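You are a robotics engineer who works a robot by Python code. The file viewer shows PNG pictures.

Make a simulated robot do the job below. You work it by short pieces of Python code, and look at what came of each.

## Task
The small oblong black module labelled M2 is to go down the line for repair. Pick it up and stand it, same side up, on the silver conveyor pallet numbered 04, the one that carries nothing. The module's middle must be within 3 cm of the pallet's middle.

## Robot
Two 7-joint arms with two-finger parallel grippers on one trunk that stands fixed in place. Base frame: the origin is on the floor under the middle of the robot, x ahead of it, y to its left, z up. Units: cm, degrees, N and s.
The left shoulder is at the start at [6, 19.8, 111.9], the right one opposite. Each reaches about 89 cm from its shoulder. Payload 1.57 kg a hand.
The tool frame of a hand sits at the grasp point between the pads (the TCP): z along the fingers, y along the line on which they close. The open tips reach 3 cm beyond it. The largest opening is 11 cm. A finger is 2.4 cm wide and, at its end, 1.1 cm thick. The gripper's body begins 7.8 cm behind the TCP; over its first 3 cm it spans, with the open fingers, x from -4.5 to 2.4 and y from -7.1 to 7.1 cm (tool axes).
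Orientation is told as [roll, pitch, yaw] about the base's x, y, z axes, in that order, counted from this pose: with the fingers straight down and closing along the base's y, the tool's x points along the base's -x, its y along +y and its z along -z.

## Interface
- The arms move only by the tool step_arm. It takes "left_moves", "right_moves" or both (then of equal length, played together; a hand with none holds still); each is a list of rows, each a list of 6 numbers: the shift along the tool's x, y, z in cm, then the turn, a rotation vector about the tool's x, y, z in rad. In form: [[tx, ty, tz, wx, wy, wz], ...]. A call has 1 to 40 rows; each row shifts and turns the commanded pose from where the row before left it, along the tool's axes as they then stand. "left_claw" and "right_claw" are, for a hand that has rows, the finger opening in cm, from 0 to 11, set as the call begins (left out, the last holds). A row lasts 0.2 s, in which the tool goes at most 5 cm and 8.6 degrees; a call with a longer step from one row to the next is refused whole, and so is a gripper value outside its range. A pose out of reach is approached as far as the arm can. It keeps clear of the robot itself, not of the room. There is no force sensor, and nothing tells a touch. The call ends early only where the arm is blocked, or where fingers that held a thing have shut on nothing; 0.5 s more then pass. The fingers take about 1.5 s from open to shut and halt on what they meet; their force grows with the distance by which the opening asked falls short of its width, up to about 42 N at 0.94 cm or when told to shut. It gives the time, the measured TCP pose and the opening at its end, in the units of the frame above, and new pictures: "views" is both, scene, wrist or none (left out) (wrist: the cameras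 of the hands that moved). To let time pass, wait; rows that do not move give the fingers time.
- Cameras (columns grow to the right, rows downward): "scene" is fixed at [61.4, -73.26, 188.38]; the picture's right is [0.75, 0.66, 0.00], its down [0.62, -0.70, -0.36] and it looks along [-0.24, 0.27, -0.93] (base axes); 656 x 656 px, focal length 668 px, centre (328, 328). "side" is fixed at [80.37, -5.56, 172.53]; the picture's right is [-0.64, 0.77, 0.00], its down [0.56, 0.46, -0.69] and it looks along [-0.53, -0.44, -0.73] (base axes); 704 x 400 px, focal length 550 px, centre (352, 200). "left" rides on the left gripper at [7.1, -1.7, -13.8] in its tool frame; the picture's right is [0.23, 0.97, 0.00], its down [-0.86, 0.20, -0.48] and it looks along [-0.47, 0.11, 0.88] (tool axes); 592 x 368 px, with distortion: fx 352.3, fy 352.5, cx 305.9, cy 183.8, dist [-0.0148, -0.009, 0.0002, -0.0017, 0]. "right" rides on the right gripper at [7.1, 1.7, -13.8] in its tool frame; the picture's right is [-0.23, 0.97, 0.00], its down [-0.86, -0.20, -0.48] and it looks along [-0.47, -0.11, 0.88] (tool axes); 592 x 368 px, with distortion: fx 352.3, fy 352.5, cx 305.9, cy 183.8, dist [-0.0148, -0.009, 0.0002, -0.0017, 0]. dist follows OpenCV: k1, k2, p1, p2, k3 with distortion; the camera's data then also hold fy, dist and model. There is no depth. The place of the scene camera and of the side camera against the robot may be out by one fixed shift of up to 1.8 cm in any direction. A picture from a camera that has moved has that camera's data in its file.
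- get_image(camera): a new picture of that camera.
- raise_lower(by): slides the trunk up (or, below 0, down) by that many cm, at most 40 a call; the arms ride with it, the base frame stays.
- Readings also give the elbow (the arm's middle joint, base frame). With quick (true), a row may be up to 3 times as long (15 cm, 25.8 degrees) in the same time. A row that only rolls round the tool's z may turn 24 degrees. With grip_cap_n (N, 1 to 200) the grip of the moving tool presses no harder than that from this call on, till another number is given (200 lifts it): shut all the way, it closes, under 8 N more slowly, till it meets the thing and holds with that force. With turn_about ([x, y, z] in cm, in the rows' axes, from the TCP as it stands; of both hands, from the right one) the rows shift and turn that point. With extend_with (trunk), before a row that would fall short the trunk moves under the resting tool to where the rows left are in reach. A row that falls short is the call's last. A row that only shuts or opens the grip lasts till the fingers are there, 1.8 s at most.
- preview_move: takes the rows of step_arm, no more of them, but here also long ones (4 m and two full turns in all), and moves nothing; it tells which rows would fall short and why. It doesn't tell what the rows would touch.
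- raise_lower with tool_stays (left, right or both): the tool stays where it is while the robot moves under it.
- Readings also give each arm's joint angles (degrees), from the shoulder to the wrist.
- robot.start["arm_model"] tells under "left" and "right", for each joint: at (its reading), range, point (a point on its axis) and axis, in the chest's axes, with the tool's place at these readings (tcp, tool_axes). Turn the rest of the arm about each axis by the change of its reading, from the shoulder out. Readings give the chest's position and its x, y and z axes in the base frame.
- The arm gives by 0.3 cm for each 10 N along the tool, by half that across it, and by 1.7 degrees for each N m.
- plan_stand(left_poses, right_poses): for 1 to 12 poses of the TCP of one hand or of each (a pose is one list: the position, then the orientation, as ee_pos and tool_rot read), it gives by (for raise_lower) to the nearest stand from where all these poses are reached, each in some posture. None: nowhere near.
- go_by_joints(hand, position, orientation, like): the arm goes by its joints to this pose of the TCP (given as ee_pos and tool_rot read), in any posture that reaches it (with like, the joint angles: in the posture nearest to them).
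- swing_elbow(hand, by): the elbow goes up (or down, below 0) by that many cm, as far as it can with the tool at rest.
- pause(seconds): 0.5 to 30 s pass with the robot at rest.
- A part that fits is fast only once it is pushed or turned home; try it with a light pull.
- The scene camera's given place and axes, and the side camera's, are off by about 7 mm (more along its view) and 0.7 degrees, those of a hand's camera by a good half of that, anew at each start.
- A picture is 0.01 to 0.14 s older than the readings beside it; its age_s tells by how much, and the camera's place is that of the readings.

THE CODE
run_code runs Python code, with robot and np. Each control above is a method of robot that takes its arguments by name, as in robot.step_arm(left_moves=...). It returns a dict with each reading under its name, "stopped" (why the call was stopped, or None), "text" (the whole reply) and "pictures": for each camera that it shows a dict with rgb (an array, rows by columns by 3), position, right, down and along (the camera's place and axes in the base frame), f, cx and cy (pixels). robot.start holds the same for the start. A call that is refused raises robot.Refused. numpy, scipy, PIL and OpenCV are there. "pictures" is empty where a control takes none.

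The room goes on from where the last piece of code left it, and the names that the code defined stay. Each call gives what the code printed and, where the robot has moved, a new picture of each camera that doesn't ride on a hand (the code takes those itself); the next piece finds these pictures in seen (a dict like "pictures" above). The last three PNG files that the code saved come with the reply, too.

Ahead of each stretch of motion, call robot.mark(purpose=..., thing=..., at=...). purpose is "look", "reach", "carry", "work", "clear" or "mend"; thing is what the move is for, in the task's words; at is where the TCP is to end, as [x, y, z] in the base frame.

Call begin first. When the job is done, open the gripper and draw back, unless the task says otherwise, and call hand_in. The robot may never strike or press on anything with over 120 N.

Request:
begin()

```text
The code runs in /workdir/runs/start0.
t: 0.0
left_ee_pos: [39.04, -1.73, 114.78]
left_tool_rot: [0.0, 0.0, 0.1]
left_finger_gap: 11.0
left_joint angles: [-66.1, 18.4, -29.2, 97.5, -7.2, 78.6, 39.4]
left_elbow: [12.83, 19.34, 142.05]
right_ee_pos: [18.66, -57.89, 115.43]
right_tool_rot: [0.0, 0.1, 0.0]
right_finger_gap: 11.0
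right_joint angles: [80.2, -14.0, 12.3, 95.3, -4.6, 79.7, -67.6]
right_elbow: [5.93, -26.54, 142.04]
trunk travel left (down, up): [-56.7, 2.3]
chest position: [0.13, -0.13, 111.82]
chest axes: [[1.0, 0.0004, -0.0007], [-0.0004, 1.0, 0.0011], [0.0007, -0.0011, 1.0]]
at 0 s; pictures: scene, side
```

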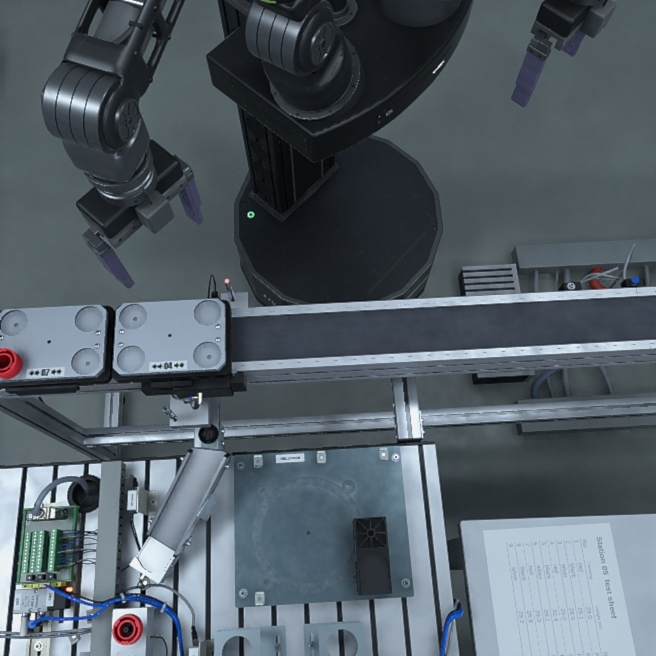

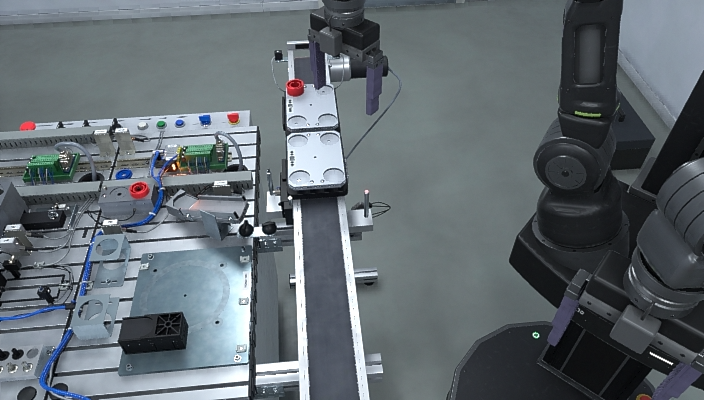

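```python
from PIL import Image
import cv2
print(robot.start.keys())
P={}
for c in ['scene','side','left','right']:
    r=robot.get_image(camera=c)
    P[c]=r['pictures'][c]
    print(c,{k:v for k,v in P[c].items() if k!='rgb'})
    Image.fromarray(P[c]['rgb']).save(f'{c}0.png')
def crop(p,box,s,name):
    im=Image.fromarray(p['rgb']).crop(box)
    im=im.resize((im.width*s,im.height*s),Image.BICUBIC); im.save(name)
crop(P['scene'],(320,490,430,620),8,'a.png')
crop(P['side'],(100,290,210,370),9,'b.png')
print(robot.start['arm_model'])
```

```text
dict_keys(['stopped', 'text', 't', 'left_ee_pos', 'left_tool_rot', 'left_finger_gap', 'left_joint angles', 'left_elbow', 'right_ee_pos', 'right_tool_rot', 'right_finger_gap', 'right_joint angles', 'right_elbow', 'trunk travel left (down, up)', 'chest position', 'chest axes', 'pictures', 'arm_model'])
scene {'position': array([ 61.4 , -73.26, 188.38]), 'right': array([0.7478, 0.6639, 0.    ]), 'down': array([ 0.6197, -0.698 , -0.3588]), 'along': array([-0.2382,  0.2683, -0.9334]), 'f': 668.5, 'cx': 328.0, 'cy': 328.0, 'age_s': 0.104}
side {'position': array([ 80.37,  -5.56, 172.53]), 'right': array([-0.6358,  0.7719,  0.    ]), 'down': array([ 0.5597,  0.461 , -0.6886]), 'along': array([-0.5315, -0.4378, -0.7252]), 'f': 549.5, 'cx': 352.0, 'cy': 200.0, 'age_s': 0.081}
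left {'position': array([ 32.16,  -3.58, 128.64]), 'right': array([-0.2282,  0.9736,  0.0011]), 'down': array([0.8553, 0.1999, 0.478 ]), 'along': array([ 0.4651,  0.1101, -0.8784]), 'f': 352.3, 'cx': 305.9, 'cy': 183.8, 'fy': 352.5, 'dist': array([-0.0148, -0.009 ,  0.0002, -0.0017,  0.    ]), 'model': 'radial', 'age_s': 0.017}
right {'position': array([ 11.57, -56.27, 129.26]), 'right': array([2.263e-01, 9.740e-01, 6.000e-04]), 'down': array([ 0.8551, -0.199 ,  0.4788]), 'along': array([ 0.4665, -0.1078, -0.8779]), 'f': 352.3, 'cx': 305.9, 'cy': 183.8, 'fy': 352.5, 'dist': array([-0.0148, -0.009 ,  0.0002, -0.0017,  0.    ]), 'model': 'radial', 'age_s': 0.03}
{'left': {'at': [-66.09, 18.38, -29.17, 97.53, -7.16, 78.65, 39.41], 'range': [[-129.0, 129.0], [-84.0, 118.0], [-147.0, 147.0], [2.0, 147.0], [-164.0, 164.0], [-81.0, 81.0], [-172.0, 172.0]], 'point': [[5.94, 14.46, -15.05], [5.93, 19.97, 0.01], [7.1, 20.48, 9.16], [12.66, 19.44, 30.27], [21.61, 12.68, 31.69], [38.88, -1.5, 27.26], [38.9, -1.51, 20.26]], 'axis': [[-0.0006, 0.344, 0.939], [0.9143, 0.3806, -0.1388], [-0.1272, -0.0557, -0.9903], [0.6108, 0.7823, -0.1224], [-0.7581, 0.6224, 0.1947], [0.6345, 0.7729, -0.0002], [-0.0016, 0.0015, 1.0]], 'slides': [False, False, False, False, False, False, False], 'tcp': [38.92, -1.54, 2.96], 'tool_axes': [[-1.0, -0.0005, -0.0016], [-0.0005, 1.0, -0.0015], [0.0016, -0.0015, -1.0]]}, 'right': {'at': [80.18, -13.99, 12.33, 95.34, -4.58, 79.75, -67.65], 'range': [[-129.0, 129.0], [-84.0, 118.0], [-147.0, 147.0], [2.0, 147.0], [-164.0, 164.0], [-81.0, 81.0], [-172.0, 172.0]], 'point': [[5.94, -14.24, -15.01], [5.93, -19.72, 0.05], [5.54, -20.71, 9.23], [5.98, -26.37, 30.34], [9.97, -36.83, 31.98], [18.5, -57.56, 27.96], [18.5, -57.57, 20.96]], 'axis': [[0.0006, 0.3418, -0.9398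], [0.9853, 0.1602, 0.0589], [-0.0419, -0.1078, 0.9933], [0.9272, 0.3661, 0.0788], [0.3744, -0.9103, -0.1767], [0.9248, 0.3804, 0.0003], [0.0007, -0.0011, -1.0]], 'slides': [False, False, False, False, False, False, False], 'tcp': [18.52, -57.59, 3.66], 'tool_axes': [[-1.0, -0.0001, -0.0007], [-0.0001, 1.0, -0.0011], [0.0007, -0.0011, -1.0]]}}
at 0 s; pictures: right0.png, a.png, b.png
```

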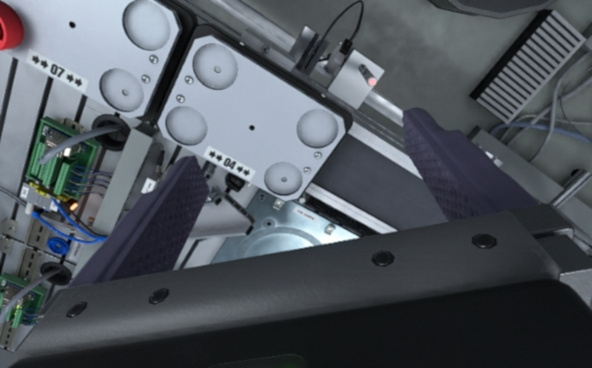

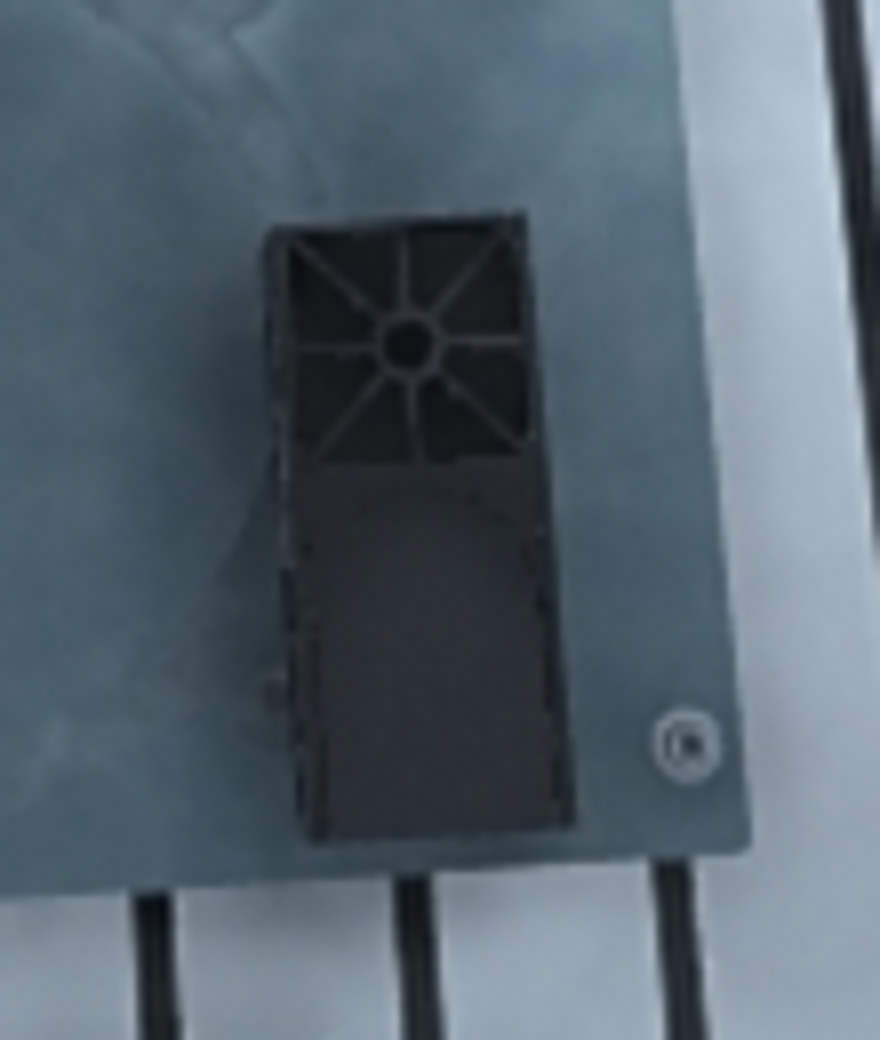

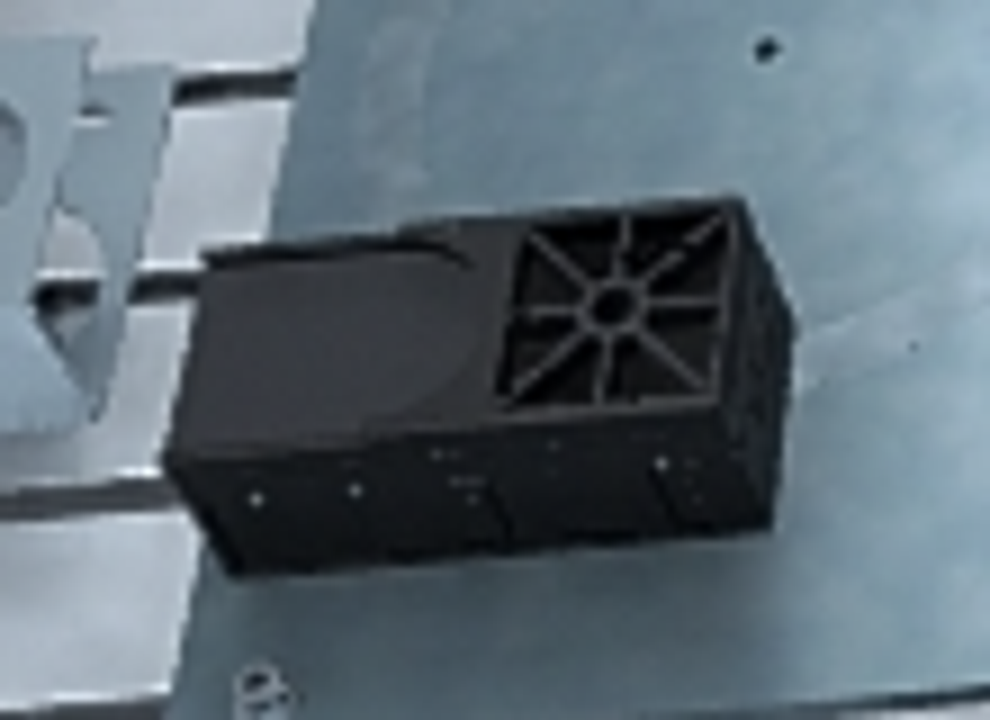

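```python
crop(P['side'],(0,100,300,400),4,'a.png')
crop(P['scene'],(200,420,470,656),4,'b.png')
crop(P['left'],(0,0,592,368),2,'c.png')
```

```text
at 0 s; pictures: a.png, b.png, c.png
```

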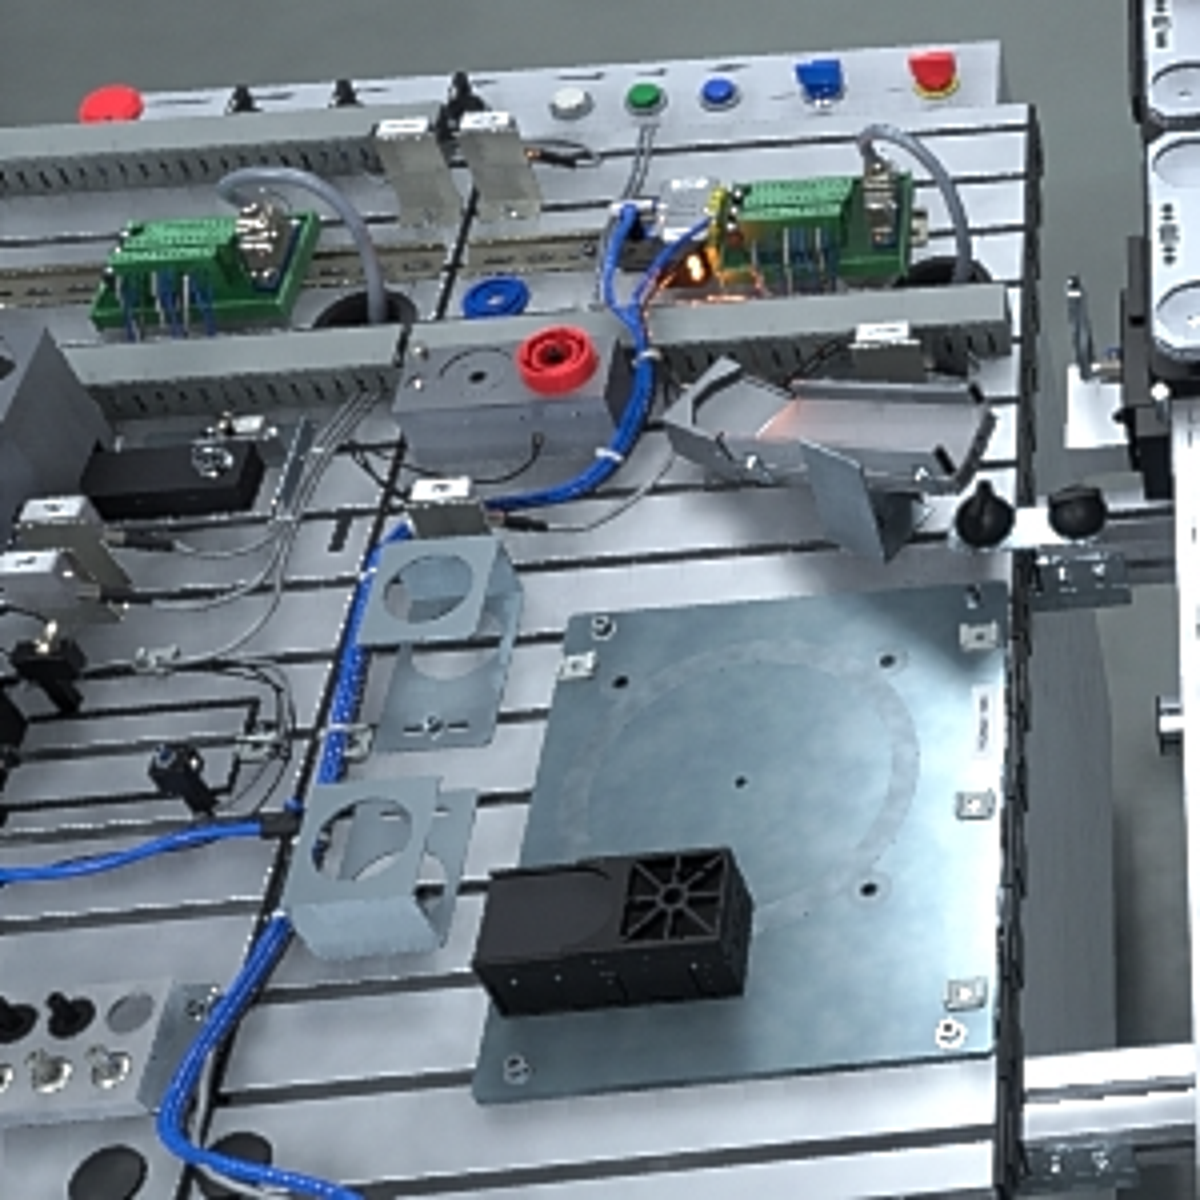

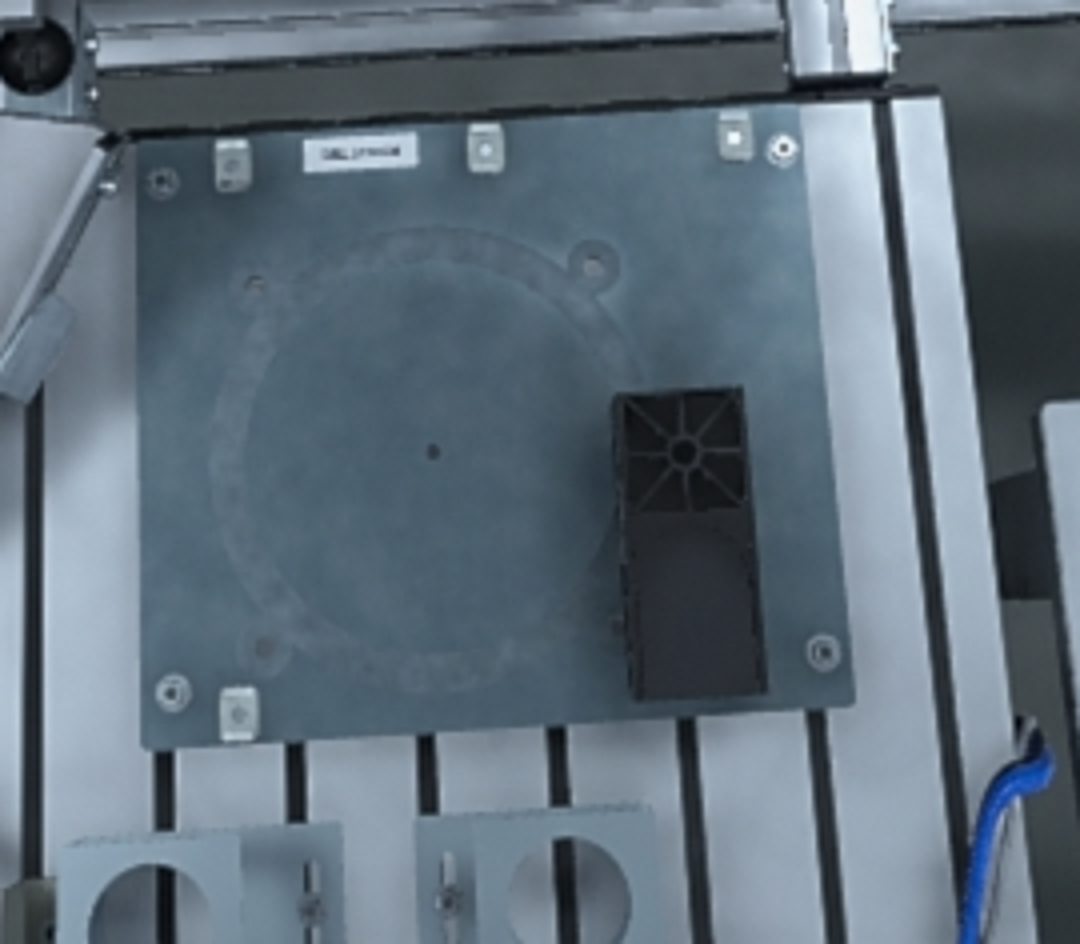

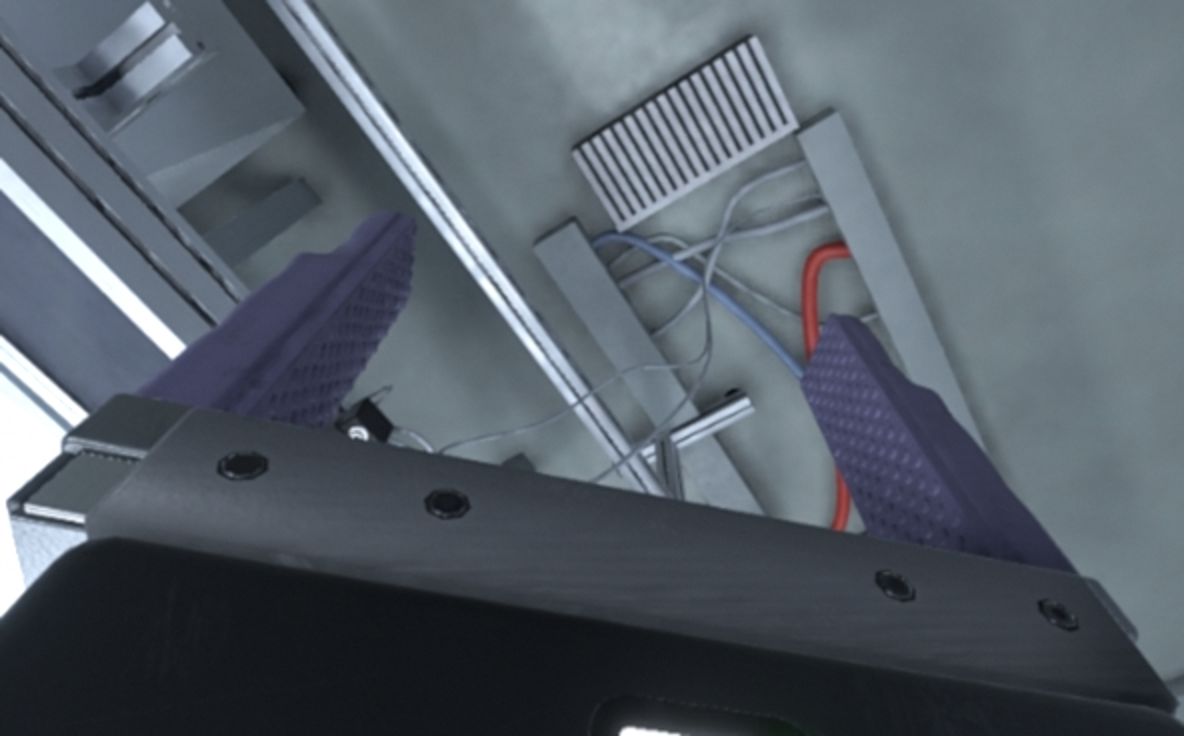

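```python
def ray(p,uv):
    u,v=uv
    if 'dist' in p:
        K=np.array([[p['f'],0,p['cx']],[0,p['fy'],p['cy']],[0,0,1]])
        x,y=cv2.undistortPoints(np.array([[[u,v]]],float),K,np.array(p['dist']))[0,0]
    else:
        x=(u-p['cx'])/p['f']; y=(v-p['cy'])/p['f']
    d=x*np.array(p['right'])+y*np.array(p['down'])+np.array(p['along'])
    return np.array(p['position'],float), d/np.linalg.norm(d)
def tri(obs):
    A=np.zeros((3,3));b=np.zeros(3);R=[]
    for p,uv in obs:
        o,d=ray(p,uv);M=np.eye(3)-np.outer(d,d);A+=M;b+=M@o;R.append((o,M))
    X=np.linalg.solve(A,b)
    return X.round(2),[round(float(np.linalg.norm(M@(X-o))),2) for o,M in R]
def onz(p,uv,z):
    o,d=ray(p,uv); return (o+d*(z-o[2])/d[2]).round(2)
def proj(p,X):
    d=np.array(X,float)-p['position']
    c=np.array([d@p['right'],d@p['down'],d@p['along']])
    if 'dist' in p:
        K=np.array([[p['f'],0,p['cx']],[0,p['fy'],p['cy']],[0,0,1]])
        return cv2.projectPoints(c.reshape(1,1,3),np.zeros(3),np.zeros(3),K,np.array(p['dist']))[0][0,0]
    return np.array([p['cx']+p['f']*c[0]/c[2],p['cy']+p['f']*c[1]/c[2]])
sc=lambda u,v:(320+u/8,490+v/8)
sd=lambda u,v:(100+u/9,290+v/9)
for n,a,b in [('A',(280,230),(742,197)),('B',(525,213),(720,405)),('C',(575,825),(165,458)),('D',(310,845),(205,250)),('fan',(410,343),(615,305)),('screw',(686,745),(262,690))]:
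    print(n,tri([(P['scene'],sc(*a)),(P['side'],sd(*b))]))
sc2=lambda u,v:(200+u/4,420+v/4)
sd2=lambda u,v:(u/4,100+v/4)
for n,a,b in [('centre',(433,452),(741,781)),('h1',(594,266),(869,889)),('h2',(255,286),(888,661)),('h3',(265,649),(620,681)),('corner',(855,703),(474,1103))]:
    print(n,tri([(P['scene'],sc2(*a)),(P['side'],sd2(*b))]))
crop(P['scene'],(90,260,270,420),6,'a.png')
crop(P['side'],(260,100,390,240),7,'b.png')
crop(P['right'],(120,0,420,250),4,'c.png')
```

```text
A (array([ 58.28, -63.77,  86.01]), [0.04, 0.04])
B (array([ 61.48, -60.5 ,  85.76]), [0.03, 0.03])
C (array([ 68.99, -68.02,  85.57]), [0.04, 0.04])
D (array([ 65.71, -71.43,  85.52]), [0.08, 0.08])
fan (array([ 61.42, -63.71,  86.02]), [0.01, 0.01])
screw (array([ 70.08, -65.36,  81.07]), [0.13, 0.13])
centre (array([ 54.19, -69.7 ,  81.04]), [0.02, 0.02])
h1 (array([ 54.19, -60.26,  80.92]), [0.0, 0.0])
h2 (array([ 44.72, -69.7 ,  81.03]), [0.02, 0.02])
h3 (array([ 54.28, -79.13,  81.25]), [0.05, 0.05])
corner (array([ 72.19, -65.88,  80.24]), [0.15, 0.15])
at 0 s; pictures: a.png, b.png, c.png
```

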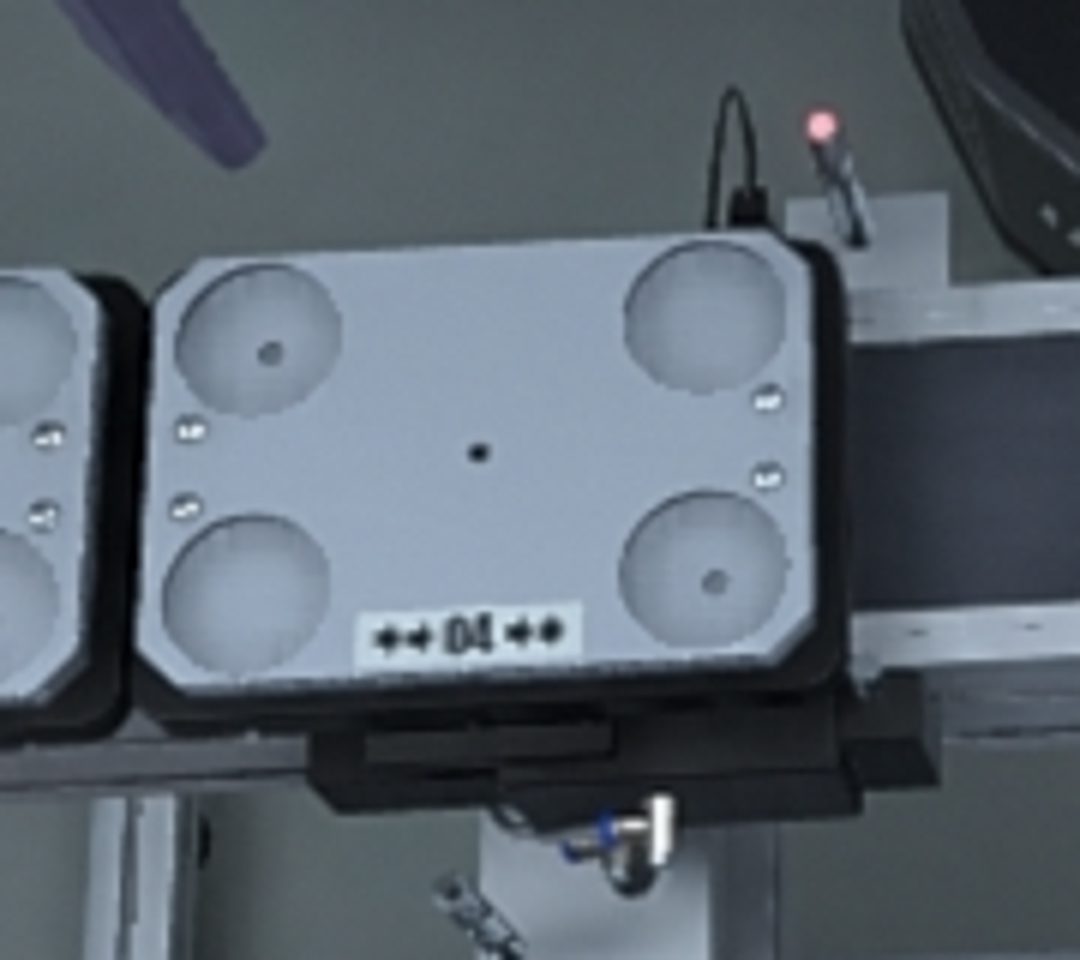

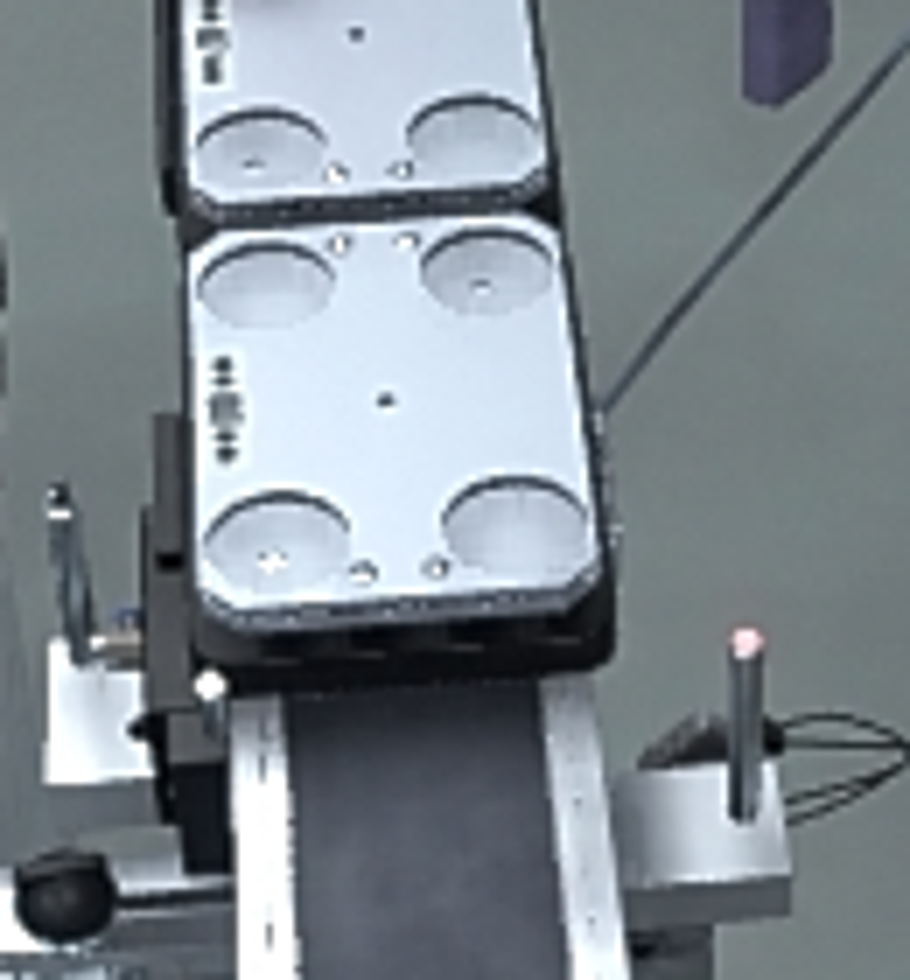

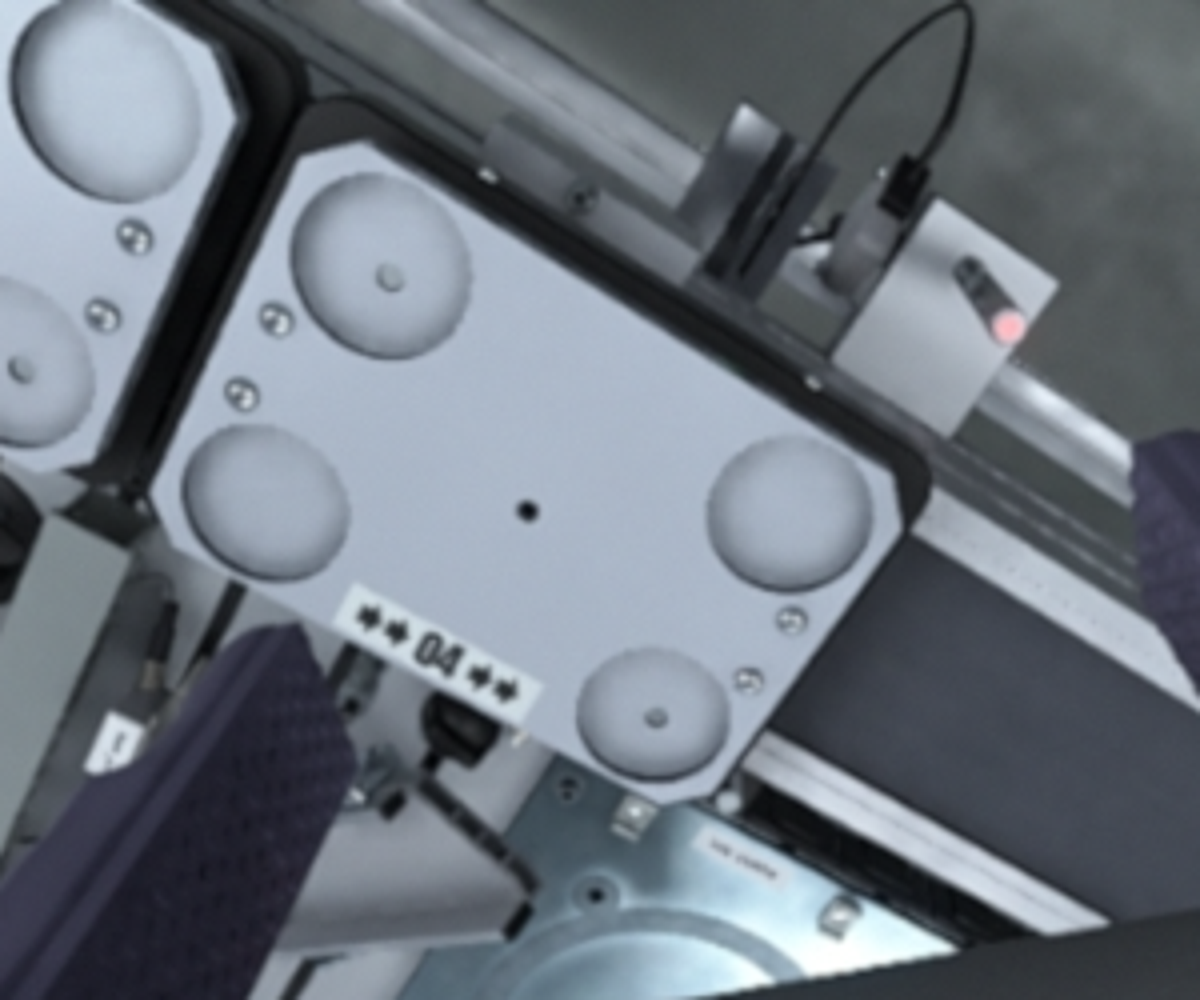

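```python
s3=lambda u,v:(90+u/6,260+v/6)
d3=lambda u,v:(260+u/7,100+v/7)
r3=lambda u,v:(120+u/4,v/4)
pts={'c':((479,452),(386,401),(527,511)),
's1':((190,430),(405,241),(276,319)),
's2':((185,508),(340,243),(241,394)),
's3':((768,399),(436,568),(791,620)),
's4':((768,477),(364,572),(748,681)),
'p1':((270,353),(481,287),(390,277)),
'p2':((714,581),(272,562),(656,717)),
'led':((821,125),(745,640),(1008,327))}
for n,(a,b,c) in pts.items():
    A=(P['scene'],s3(*a));B=(P['side'],d3(*b));C=(P['right'],r3(*c))
    print(n,tri([A,B]),tri([A,C]),tri([B,C]),tri([A,B,C]))
print('h2',tri([(P['scene'],sc2(255,286)),(P['side'],sd2(888,661)),(P['right'],r3(596,895))]), proj(P['right'],[44.72,-69.7,81.03]), r3(596,895))
# fingertips as check of fixed camera shift
for c in ['scene','side']:
    for h in ['right','left']:
        e=np.array(robot.start[h+'_ee_pos'])
        print(c,h,[proj(P[c],e+[dx,dy,-3]).round(1) for dy in(-5.5,5.5) for dx in (-1.2,1.2)])
crop(P['scene'],(70,150,230,300),6,'a.png')
crop(P['side'],(290,20,400,130),8,'b.png')
```

```text
c (array([ 22.14, -63.28,  98.75]), [0.21, 0.21]) (array([ 21.59, -63.51,  97.36]), [0.34, 0.34]) (array([ 21.3 , -63.75,  98.02]), [0.09, 0.09]) (array([ 21.57, -63.55,  98.01]), [0.51, 0.27, 0.33])
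s1 (array([ 16.63, -67.48,  98.89]), [0.21, 0.21]) (array([ 16.  , -67.66,  97.49]), [0.24, 0.24]) (array([ 15.85, -67.76,  98.3 ]), [0.19, 0.19]) (array([ 16.08, -67.66,  98.23]), [0.43, 0.3, 0.3])
s2 (array([ 18.  , -68.88,  98.93]), [0.25, 0.25]) (array([ 17.39, -69.09,  97.46]), [0.23, 0.23]) (array([ 17.21, -69.14,  98.34]), [0.21, 0.21]) (array([ 17.44, -69.07,  98.23]), [0.46, 0.34, 0.3])
s3 (array([ 26.29, -57.72,  98.68]), [0.23, 0.23]) (array([ 25.83, -57.94,  97.17]), [0.4, 0.4]) (array([ 25.41, -58.28,  97.86]), [0.0, 0.0]) (array([ 25.73, -58.03,  97.85]), [0.58, 0.29, 0.39])
s4 (array([ 27.68, -59.12,  98.7 ]), [0.25, 0.25]) (array([ 27.25, -59.37,  97.16]), [0.4, 0.4]) (array([ 26.8 , -59.69,  97.86]), [0.02, 0.02]) (array([ 27.12, -59.44,  97.84]), [0.6, 0.31, 0.38])
p1 (array([ 16.3 , -64.81,  98.32]), [0.22, 0.22]) (array([ 15.77, -64.99,  97.09]), [0.25, 0.25]) (array([ 15.6 , -65.09,  97.85]), [0.09, 0.09]) (array([ 15.82, -64.99,  97.77]), [0.42, 0.24, 0.26])
p2 (array([ 28.46, -61.78,  98.09]), [0.15, 0.15]) (array([ 27.97, -62.02,  96.68]), [0.38, 0.38]) (array([ 27.64, -62.37,  97.18]), [0.09, 0.09]) (array([ 27.9 , -62.1 ,  97.23]), [0.53, 0.28, 0.36])
led (array([ 20.98, -51.07,  96.  ]), [0.23, 0.23]) (array([ 20.55, -51.28,  94.58]), [0.44, 0.44]) (array([ 20.2 , -51.66,  95.22]), [0.17, 0.17]) (array([ 20.48, -51.39,  95.27]), [0.56, 0.27, 0.45])
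h2 (array([ 44.3 , -70.09,  79.91]), [0.49, 0.33, 0.36]) [272.54215125 230.95619923] (269.0, 223.75)
scene right [array([118.7, 273.3]), array([131.6, 284.9]), array([181.9, 216.2]), array([194.8, 226.9])]
scene left [array([512.8,  93.9]), array([526.7, 103. ]), array([557.2,  48.5]), array([570.9,  57.1])]
side right [array([327.1,  90. ]), array([318.5,  95.9]), array([373.7, 113.1]), array([365.3, 119.7])]
side left [array([562. , 340.7]), array([553.3, 354.6]), array([652.7, 396.1]), array([645.3, 412.2])]
at 0 s; pictures: a.png, b.png
```

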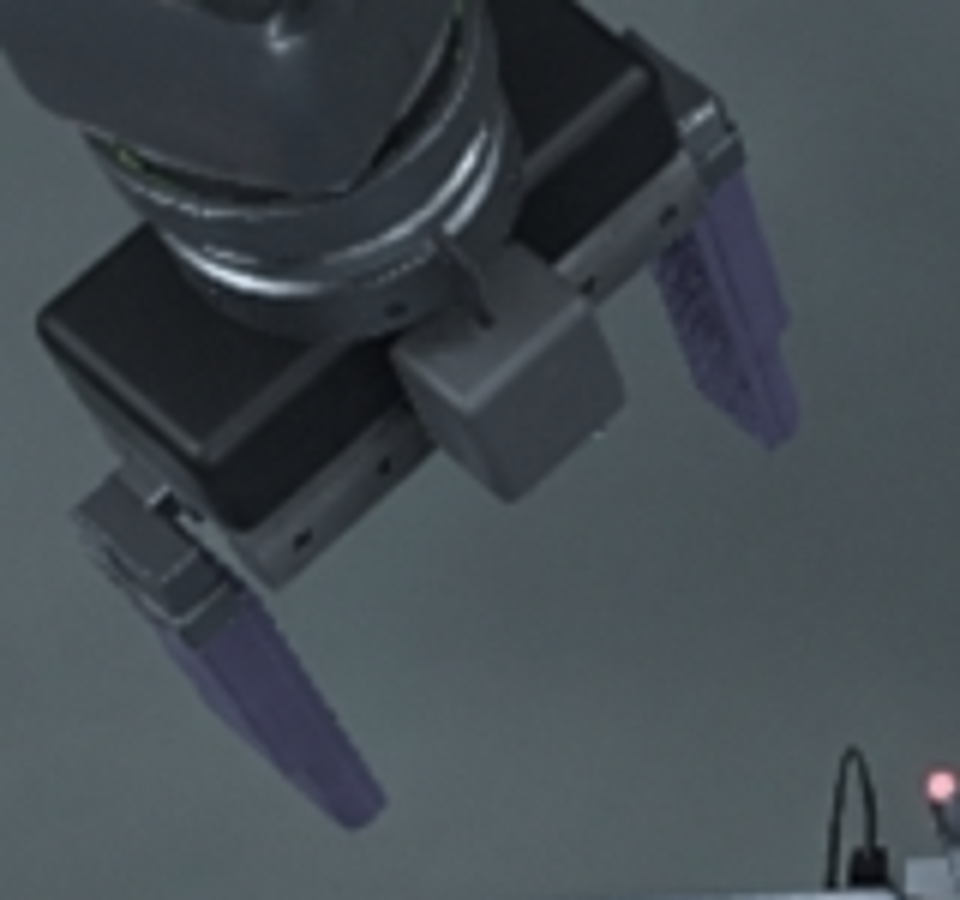

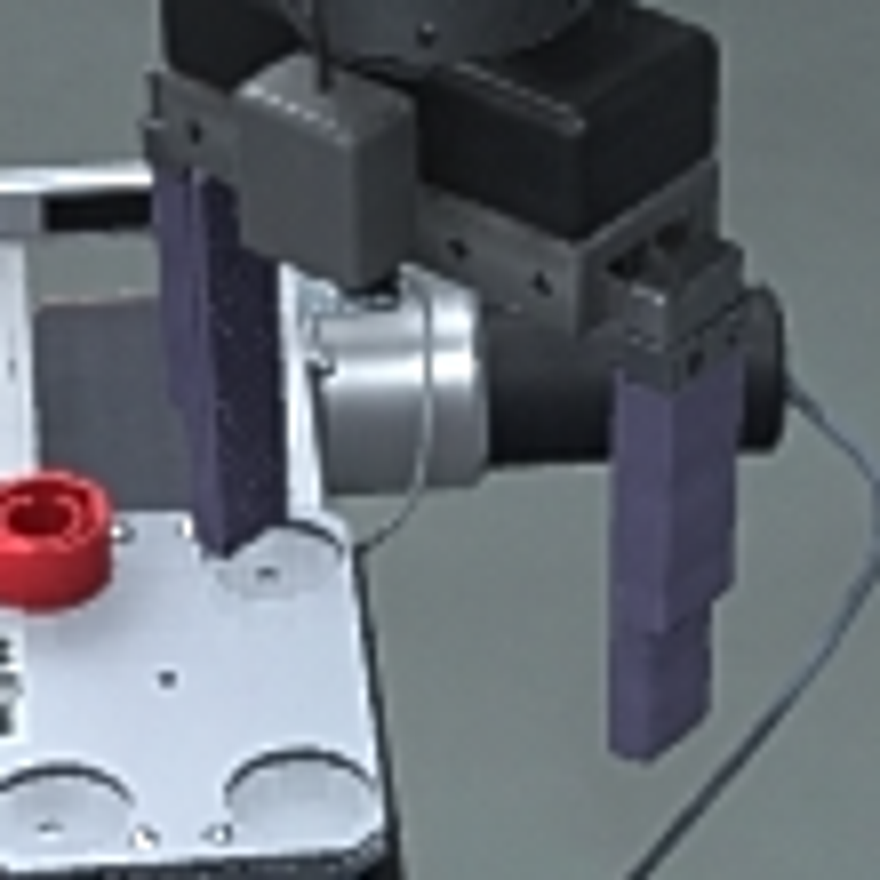

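```python
from scipy.spatial.transform import Rotation as Rot, Slerp
e=np.array(robot.start['right_ee_pos'])
for a,b,off in [((134.2,283.7),(318.1,89.8),(1.2,-5.5,-3)),((198.3,225),(366.5,113.8),(1.2,5.5,-3))]:
    X,res=tri([(P['scene'],a),(P['side'],b)]); print(X,res,X-(e+off))
for n,uv in [('e1a',(365,141)),('e1b',(888,472)),('e2a',(165,535)),('e2b',(660,805)),('end1',(295,158)),('end2',(903,530))]:
    X=onz(P['right'],r3(*uv),97.8); print(n,X, (X[0]+X[1])/2**.5,(X[0]-X[1])/2**.5)
R0=np.diag([-1.,1,-1])
def RM(rpy): return Rot.from_euler('xyz',rpy,degrees=True).as_matrix()@R0
def RPY(R): return Rot.from_matrix(R@R0.T).as_euler('xyz',degrees=True)
def rows_from(poses):
    rows=[]
    for (p0,Ra),(p1,Rb) in zip(poses[:-1],poses[1:]):
        rows.append([float(x) for x in np.r_[Ra.T@(np.array(p1)-np.array(p0)),Rot.from_matrix(Ra.T@Rb).as_rotvec()]])
    return rows
cur=(e,RM(robot.start['right_tool_rot']))
for tilt in (0,15,20,25,30,35):
    g=(np.array([62.6,-66.0,84.3]),RM([0,-tilt,-45]))
    r=robot.preview_move(right_moves=rows_from([cur,g]))
    print(tilt,r['text'])
    print('   ',robot.plan_stand(right_poses=[[62.6,-66,84.3,0,-tilt,-45],[21.4,-63.6,102,0,-tilt,-135]])['text'])
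```

```text
[ 20.49 -63.15 113.98] [0.31, 0.31] [0.63 0.24 1.55]
[ 20.37 -52.11 113.84] [0.37, 0.37] [0.51 0.28 1.41]
e1a [ 12.85 -64.59  97.8 ] -36.58570485859197 54.758349135086235
e1b [ 22.3  -55.31  97.8 ] -23.341594846967936 54.87855728788795
e2a [ 19.94 -72.22  97.8 ] -36.9675425204327 65.16696095415222
e2b [ 29.81 -62.73  97.8 ] -23.277955236661143 65.43566153100309
end1 [ 12.83 -66.13  97.8 ] -37.688791437242976 55.833151442489786
end2 [ 23.77 -55.22  97.8 ] -22.238508268316917 55.85436464592538
0 right hand would fall short: row 1 (row 1: joint 6 at its end (1 is at the shoulder); short by 12.2 cm and 10.0 degrees; no clear posture reaches the last pose from here; with extend_with the robot looks for a place from which the rows are in reach)
    by: None
15 right hand would fall short: row 1 (row 1: the arm is stretched; short by 2.8 cm and 2.0 degrees; no clear posture reaches the last pose from here; it does with the tool turned by [-1.0, -29.0, 5.0] degrees about the base axes; with extend_with the robot looks for a place from which the rows are in reach)
    by: None
20 every row is in reach
    by: None
25 every row is in reach
    by: None
30 every row is in reach
    by: 0.0
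35 every row is in reach
    by: 0.0
at 0 s; pictures: scene, side
```

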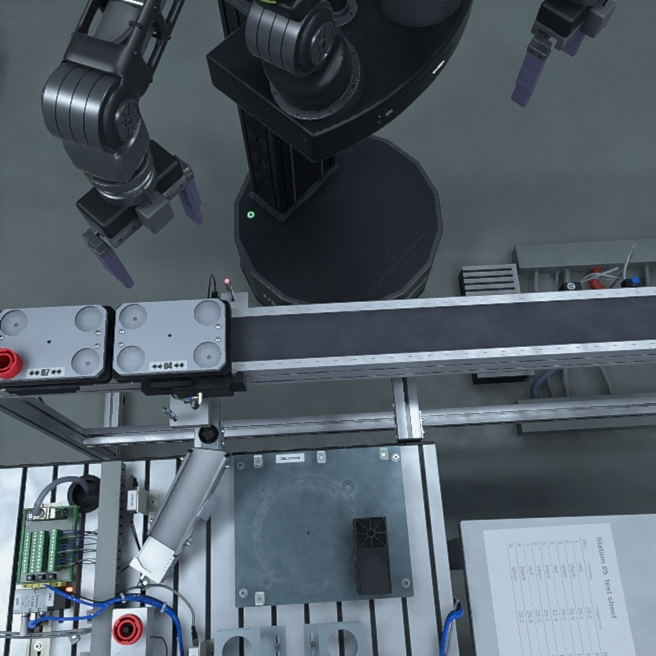

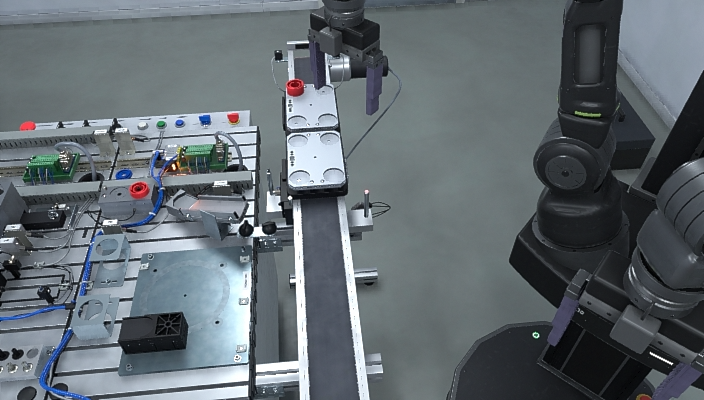

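```python
def bez(ctrl,t):
    c=[np.array(x,float) for x in ctrl]
    while len(c)>1: c=[a*(1-t)+b*t for a,b in zip(c[:-1],c[1:])]
    return c[0]
def slerp(Ra,Rb,t):
    return Ra@Rot.from_rotvec(Rot.from_matrix(Ra.T@Rb).as_rotvec()*t).as_matrix()
def sample(f,t0=0,t1=1,vmax=3.5,wmax=6.5,nmin=3):
    ts=np.linspace(t0,t1,401); ps=[f(t) for t in ts]
    c=[max(np.linalg.norm(b[0]-a[0])/vmax,np.degrees(Rot.from_matrix(a[1].T@b[1]).magnitude())/wmax,1e-9) for a,b in zip(ps[:-1],ps[1:])]
    s=np.r_[0,np.cumsum(c)]; L=s[-1]
    n=max(nmin,int(np.ceil(L+2)))
    w=np.array([min(1,(i+1)/3,(n-i)/3) for i in range(n)]); u=np.r_[0,np.cumsum(w)]/w.sum()*L
    return [f(t) for t in np.interp(u,s,ts)]
def camat(p,R):
    q=dict(P['right']); q['position']=p+R@np.array([7.1,1.7,-13.8])
    Rs=cur[1]
    for k in('right','down','along'): q[k]=R@Rs.T@P['right'][k]
    return q
Rg=RM([0,-30,-45]); G=np.array([62.65,-65.85,83.6]); PRE=G-9*Rg[:,2]
ctrl=[e,e+[20,-3,0],PRE-14*Rg[:,2],PRE]
f_in=lambda t:(bez(ctrl,t),slerp(cur[1],Rg,min(1,t/0.9)))
mod=np.array([[58.28,-63.77,86],[61.48,-60.5,86],[68.99,-68.02,86],[65.71,-71.43,86]])-[.6,.25,1.5]
for t in np.linspace(0,1,11):
    p,R=f_in(t); q=camat(p,R)
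    print(round(t,1),p.round(1),RPY(R).round(0),'x-y',round(p[0]-p[1],1),'camlat',round((q['position'][0]+q['position'][1])/2**.5,1),[proj(q,m).round(0).tolist() for m in mod],proj(q,mod[0]-[0,0,4.8]).round(0))
rows=rows_from(sample(f_in)+[(G,Rg)])
print(len(rows),robot.preview_move(right_moves=rows)['text'])
```

```text
0.0 [ 18.7 -57.9 115.4] [0. 0. 0.] x-y 76.6 camlat -31.5 [[322.0, 295.0], [343.0, 305.0], [311.0, 339.0], [290.0, 330.0]] [321. 276.]
0.1 [ 24.5 -58.6 115.1] [-1. -3. -5.] x-y 83.1 camlat -27.6 [[337.0, 254.0], [360.0, 263.0], [330.0, 300.0], [307.0, 292.0]] [335. 235.]
0.2 [ 30.1 -59.1 114.1] [ -2.  -6. -10.] x-y 89.2 camlat -23.6 [[346.0, 215.0], [372.0, 223.0], [343.0, 265.0], [318.0, 258.0]] [344. 196.]
0.3 [ 35.4 -59.3 112.5] [ -3. -10. -14.] x-y 94.7 camlat -19.7 [[350.0, 179.0], [378.0, 186.0], [352.0, 233.0], [324.0, 228.0]] [347. 160.]
0.4 [ 40.2 -59.4 110.5] [ -3. -13. -19.] x-y 99.7 camlat -15.7 [[347.0, 146.0], [380.0, 151.0], [356.0, 206.0], [326.0, 202.0]] [344. 126.]
0.5 [ 44.7 -59.5 108. ] [ -3. -17. -24.] x-y 104.3 camlat -12.0 [[339.0, 116.0], [377.0, 120.0], [357.0, 182.0], [323.0, 180.0]] [336.  94.]
0.6 [ 48.7 -59.7 105.1] [ -3. -20. -29.] x-y 108.4 camlat -8.6 [[326.0, 92.0], [370.0, 92.0], [355.0, 164.0], [317.0, 164.0]] [323.  67.]
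0.7 [ 52.3 -60.  101.9] [ -2. -23. -34.] x-y 112.3 camlat -5.5 [[308.0, 73.0], [359.0, 69.0], [351.0, 151.0], [310.0, 154.0]] [305.  44.]
0.8 [ 55.2 -60.6  98.5] [ -1. -27. -39.] x-y 115.8 camlat -3.0 [[287.0, 63.0], [346.0, 54.0], [349.0, 144.0], [302.0, 152.0]] [284.  28.]
0.9 [ 57.7 -61.4  95. ] [  0. -30. -45.] x-y 119.1 camlat -1.0 [[265.0, 64.0], [334.0, 47.0], [349.0, 145.0], [298.0, 157.0]] [261.  20.]
1.0 [ 59.5 -62.7  91.4] [  0. -30. -45.] x-y 122.1 camlat -0.6 [[250.0, 78.0], [332.0, 58.0], [350.0, 166.0], [292.0, 179.0]] [247.  26.]
18 every row is in reach
at 0 s; pictures: scene, side
```

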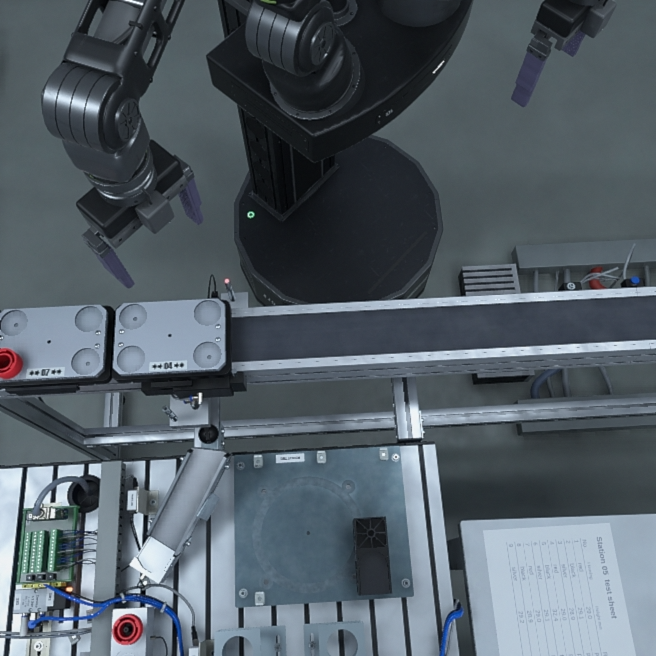

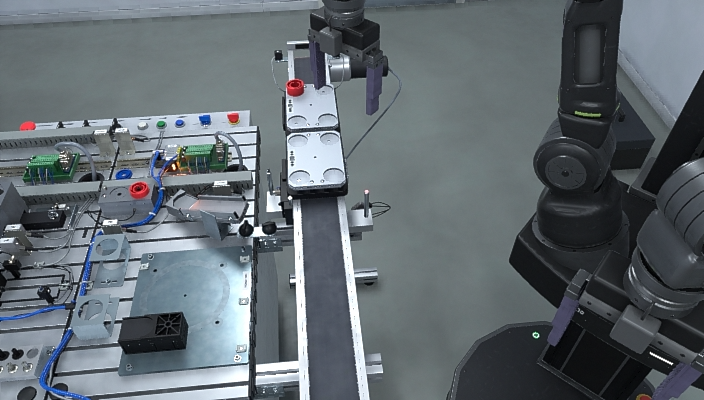

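```python
robot.mark(purpose='reach',thing='black module M2',at=G.tolist())
ps=sample(f_in,0,0.5)
r=robot.step_arm(right_moves=rows_from(ps),right_claw=8.5,views='both')
cmd=ps[-1]
print(r['text']); print(cmd[0],RPY(cmd[1]))
Q1=r['pictures']
crop(Q1['right'],(0,0,592,368),2,'a.png')
crop(Q1['right'],(290,70,410,200),8,'b.png')
```

```text
t: 3.1
left_ee_pos: [39.05, -1.74, 114.76]
left_tool_rot: [0.1, 0.0, 0.0]
left_finger_gap: 11.0
left_joint angles: [-66.1, 18.4, -29.2, 97.6, -7.2, 78.7, 39.5]
left_elbow: [12.58, 19.61, 142.22]
right_ee_pos: [44.78, -59.54, 108.15]
right_tool_rot: [-3.2, -16.6, -24.3]
right_finger_gap: 8.5
right_joint angles: [62.0, 10.3, 26.8, 85.5, -22.7, 57.2, -6.9]
right_elbow: [11.48, -36.4, 137.65]
right joints allow a turn about the tool's z of: [180.0, -170.0]
trunk travel left (down, up): [-56.7, 2.3]
chest position: [0.17, -0.14, 111.82]
chest axes: [[1.0, 0.0, -0.0011], [0.0, 1.0, 0.0013], [0.0011, -0.0013, 1.0]]
[ 44.70785444 -59.54785444 107.95874769] [ -3.10249628 -16.64386558 -24.1414108 ]
at 3 s; pictures: scene, side, a.png, b.png
```

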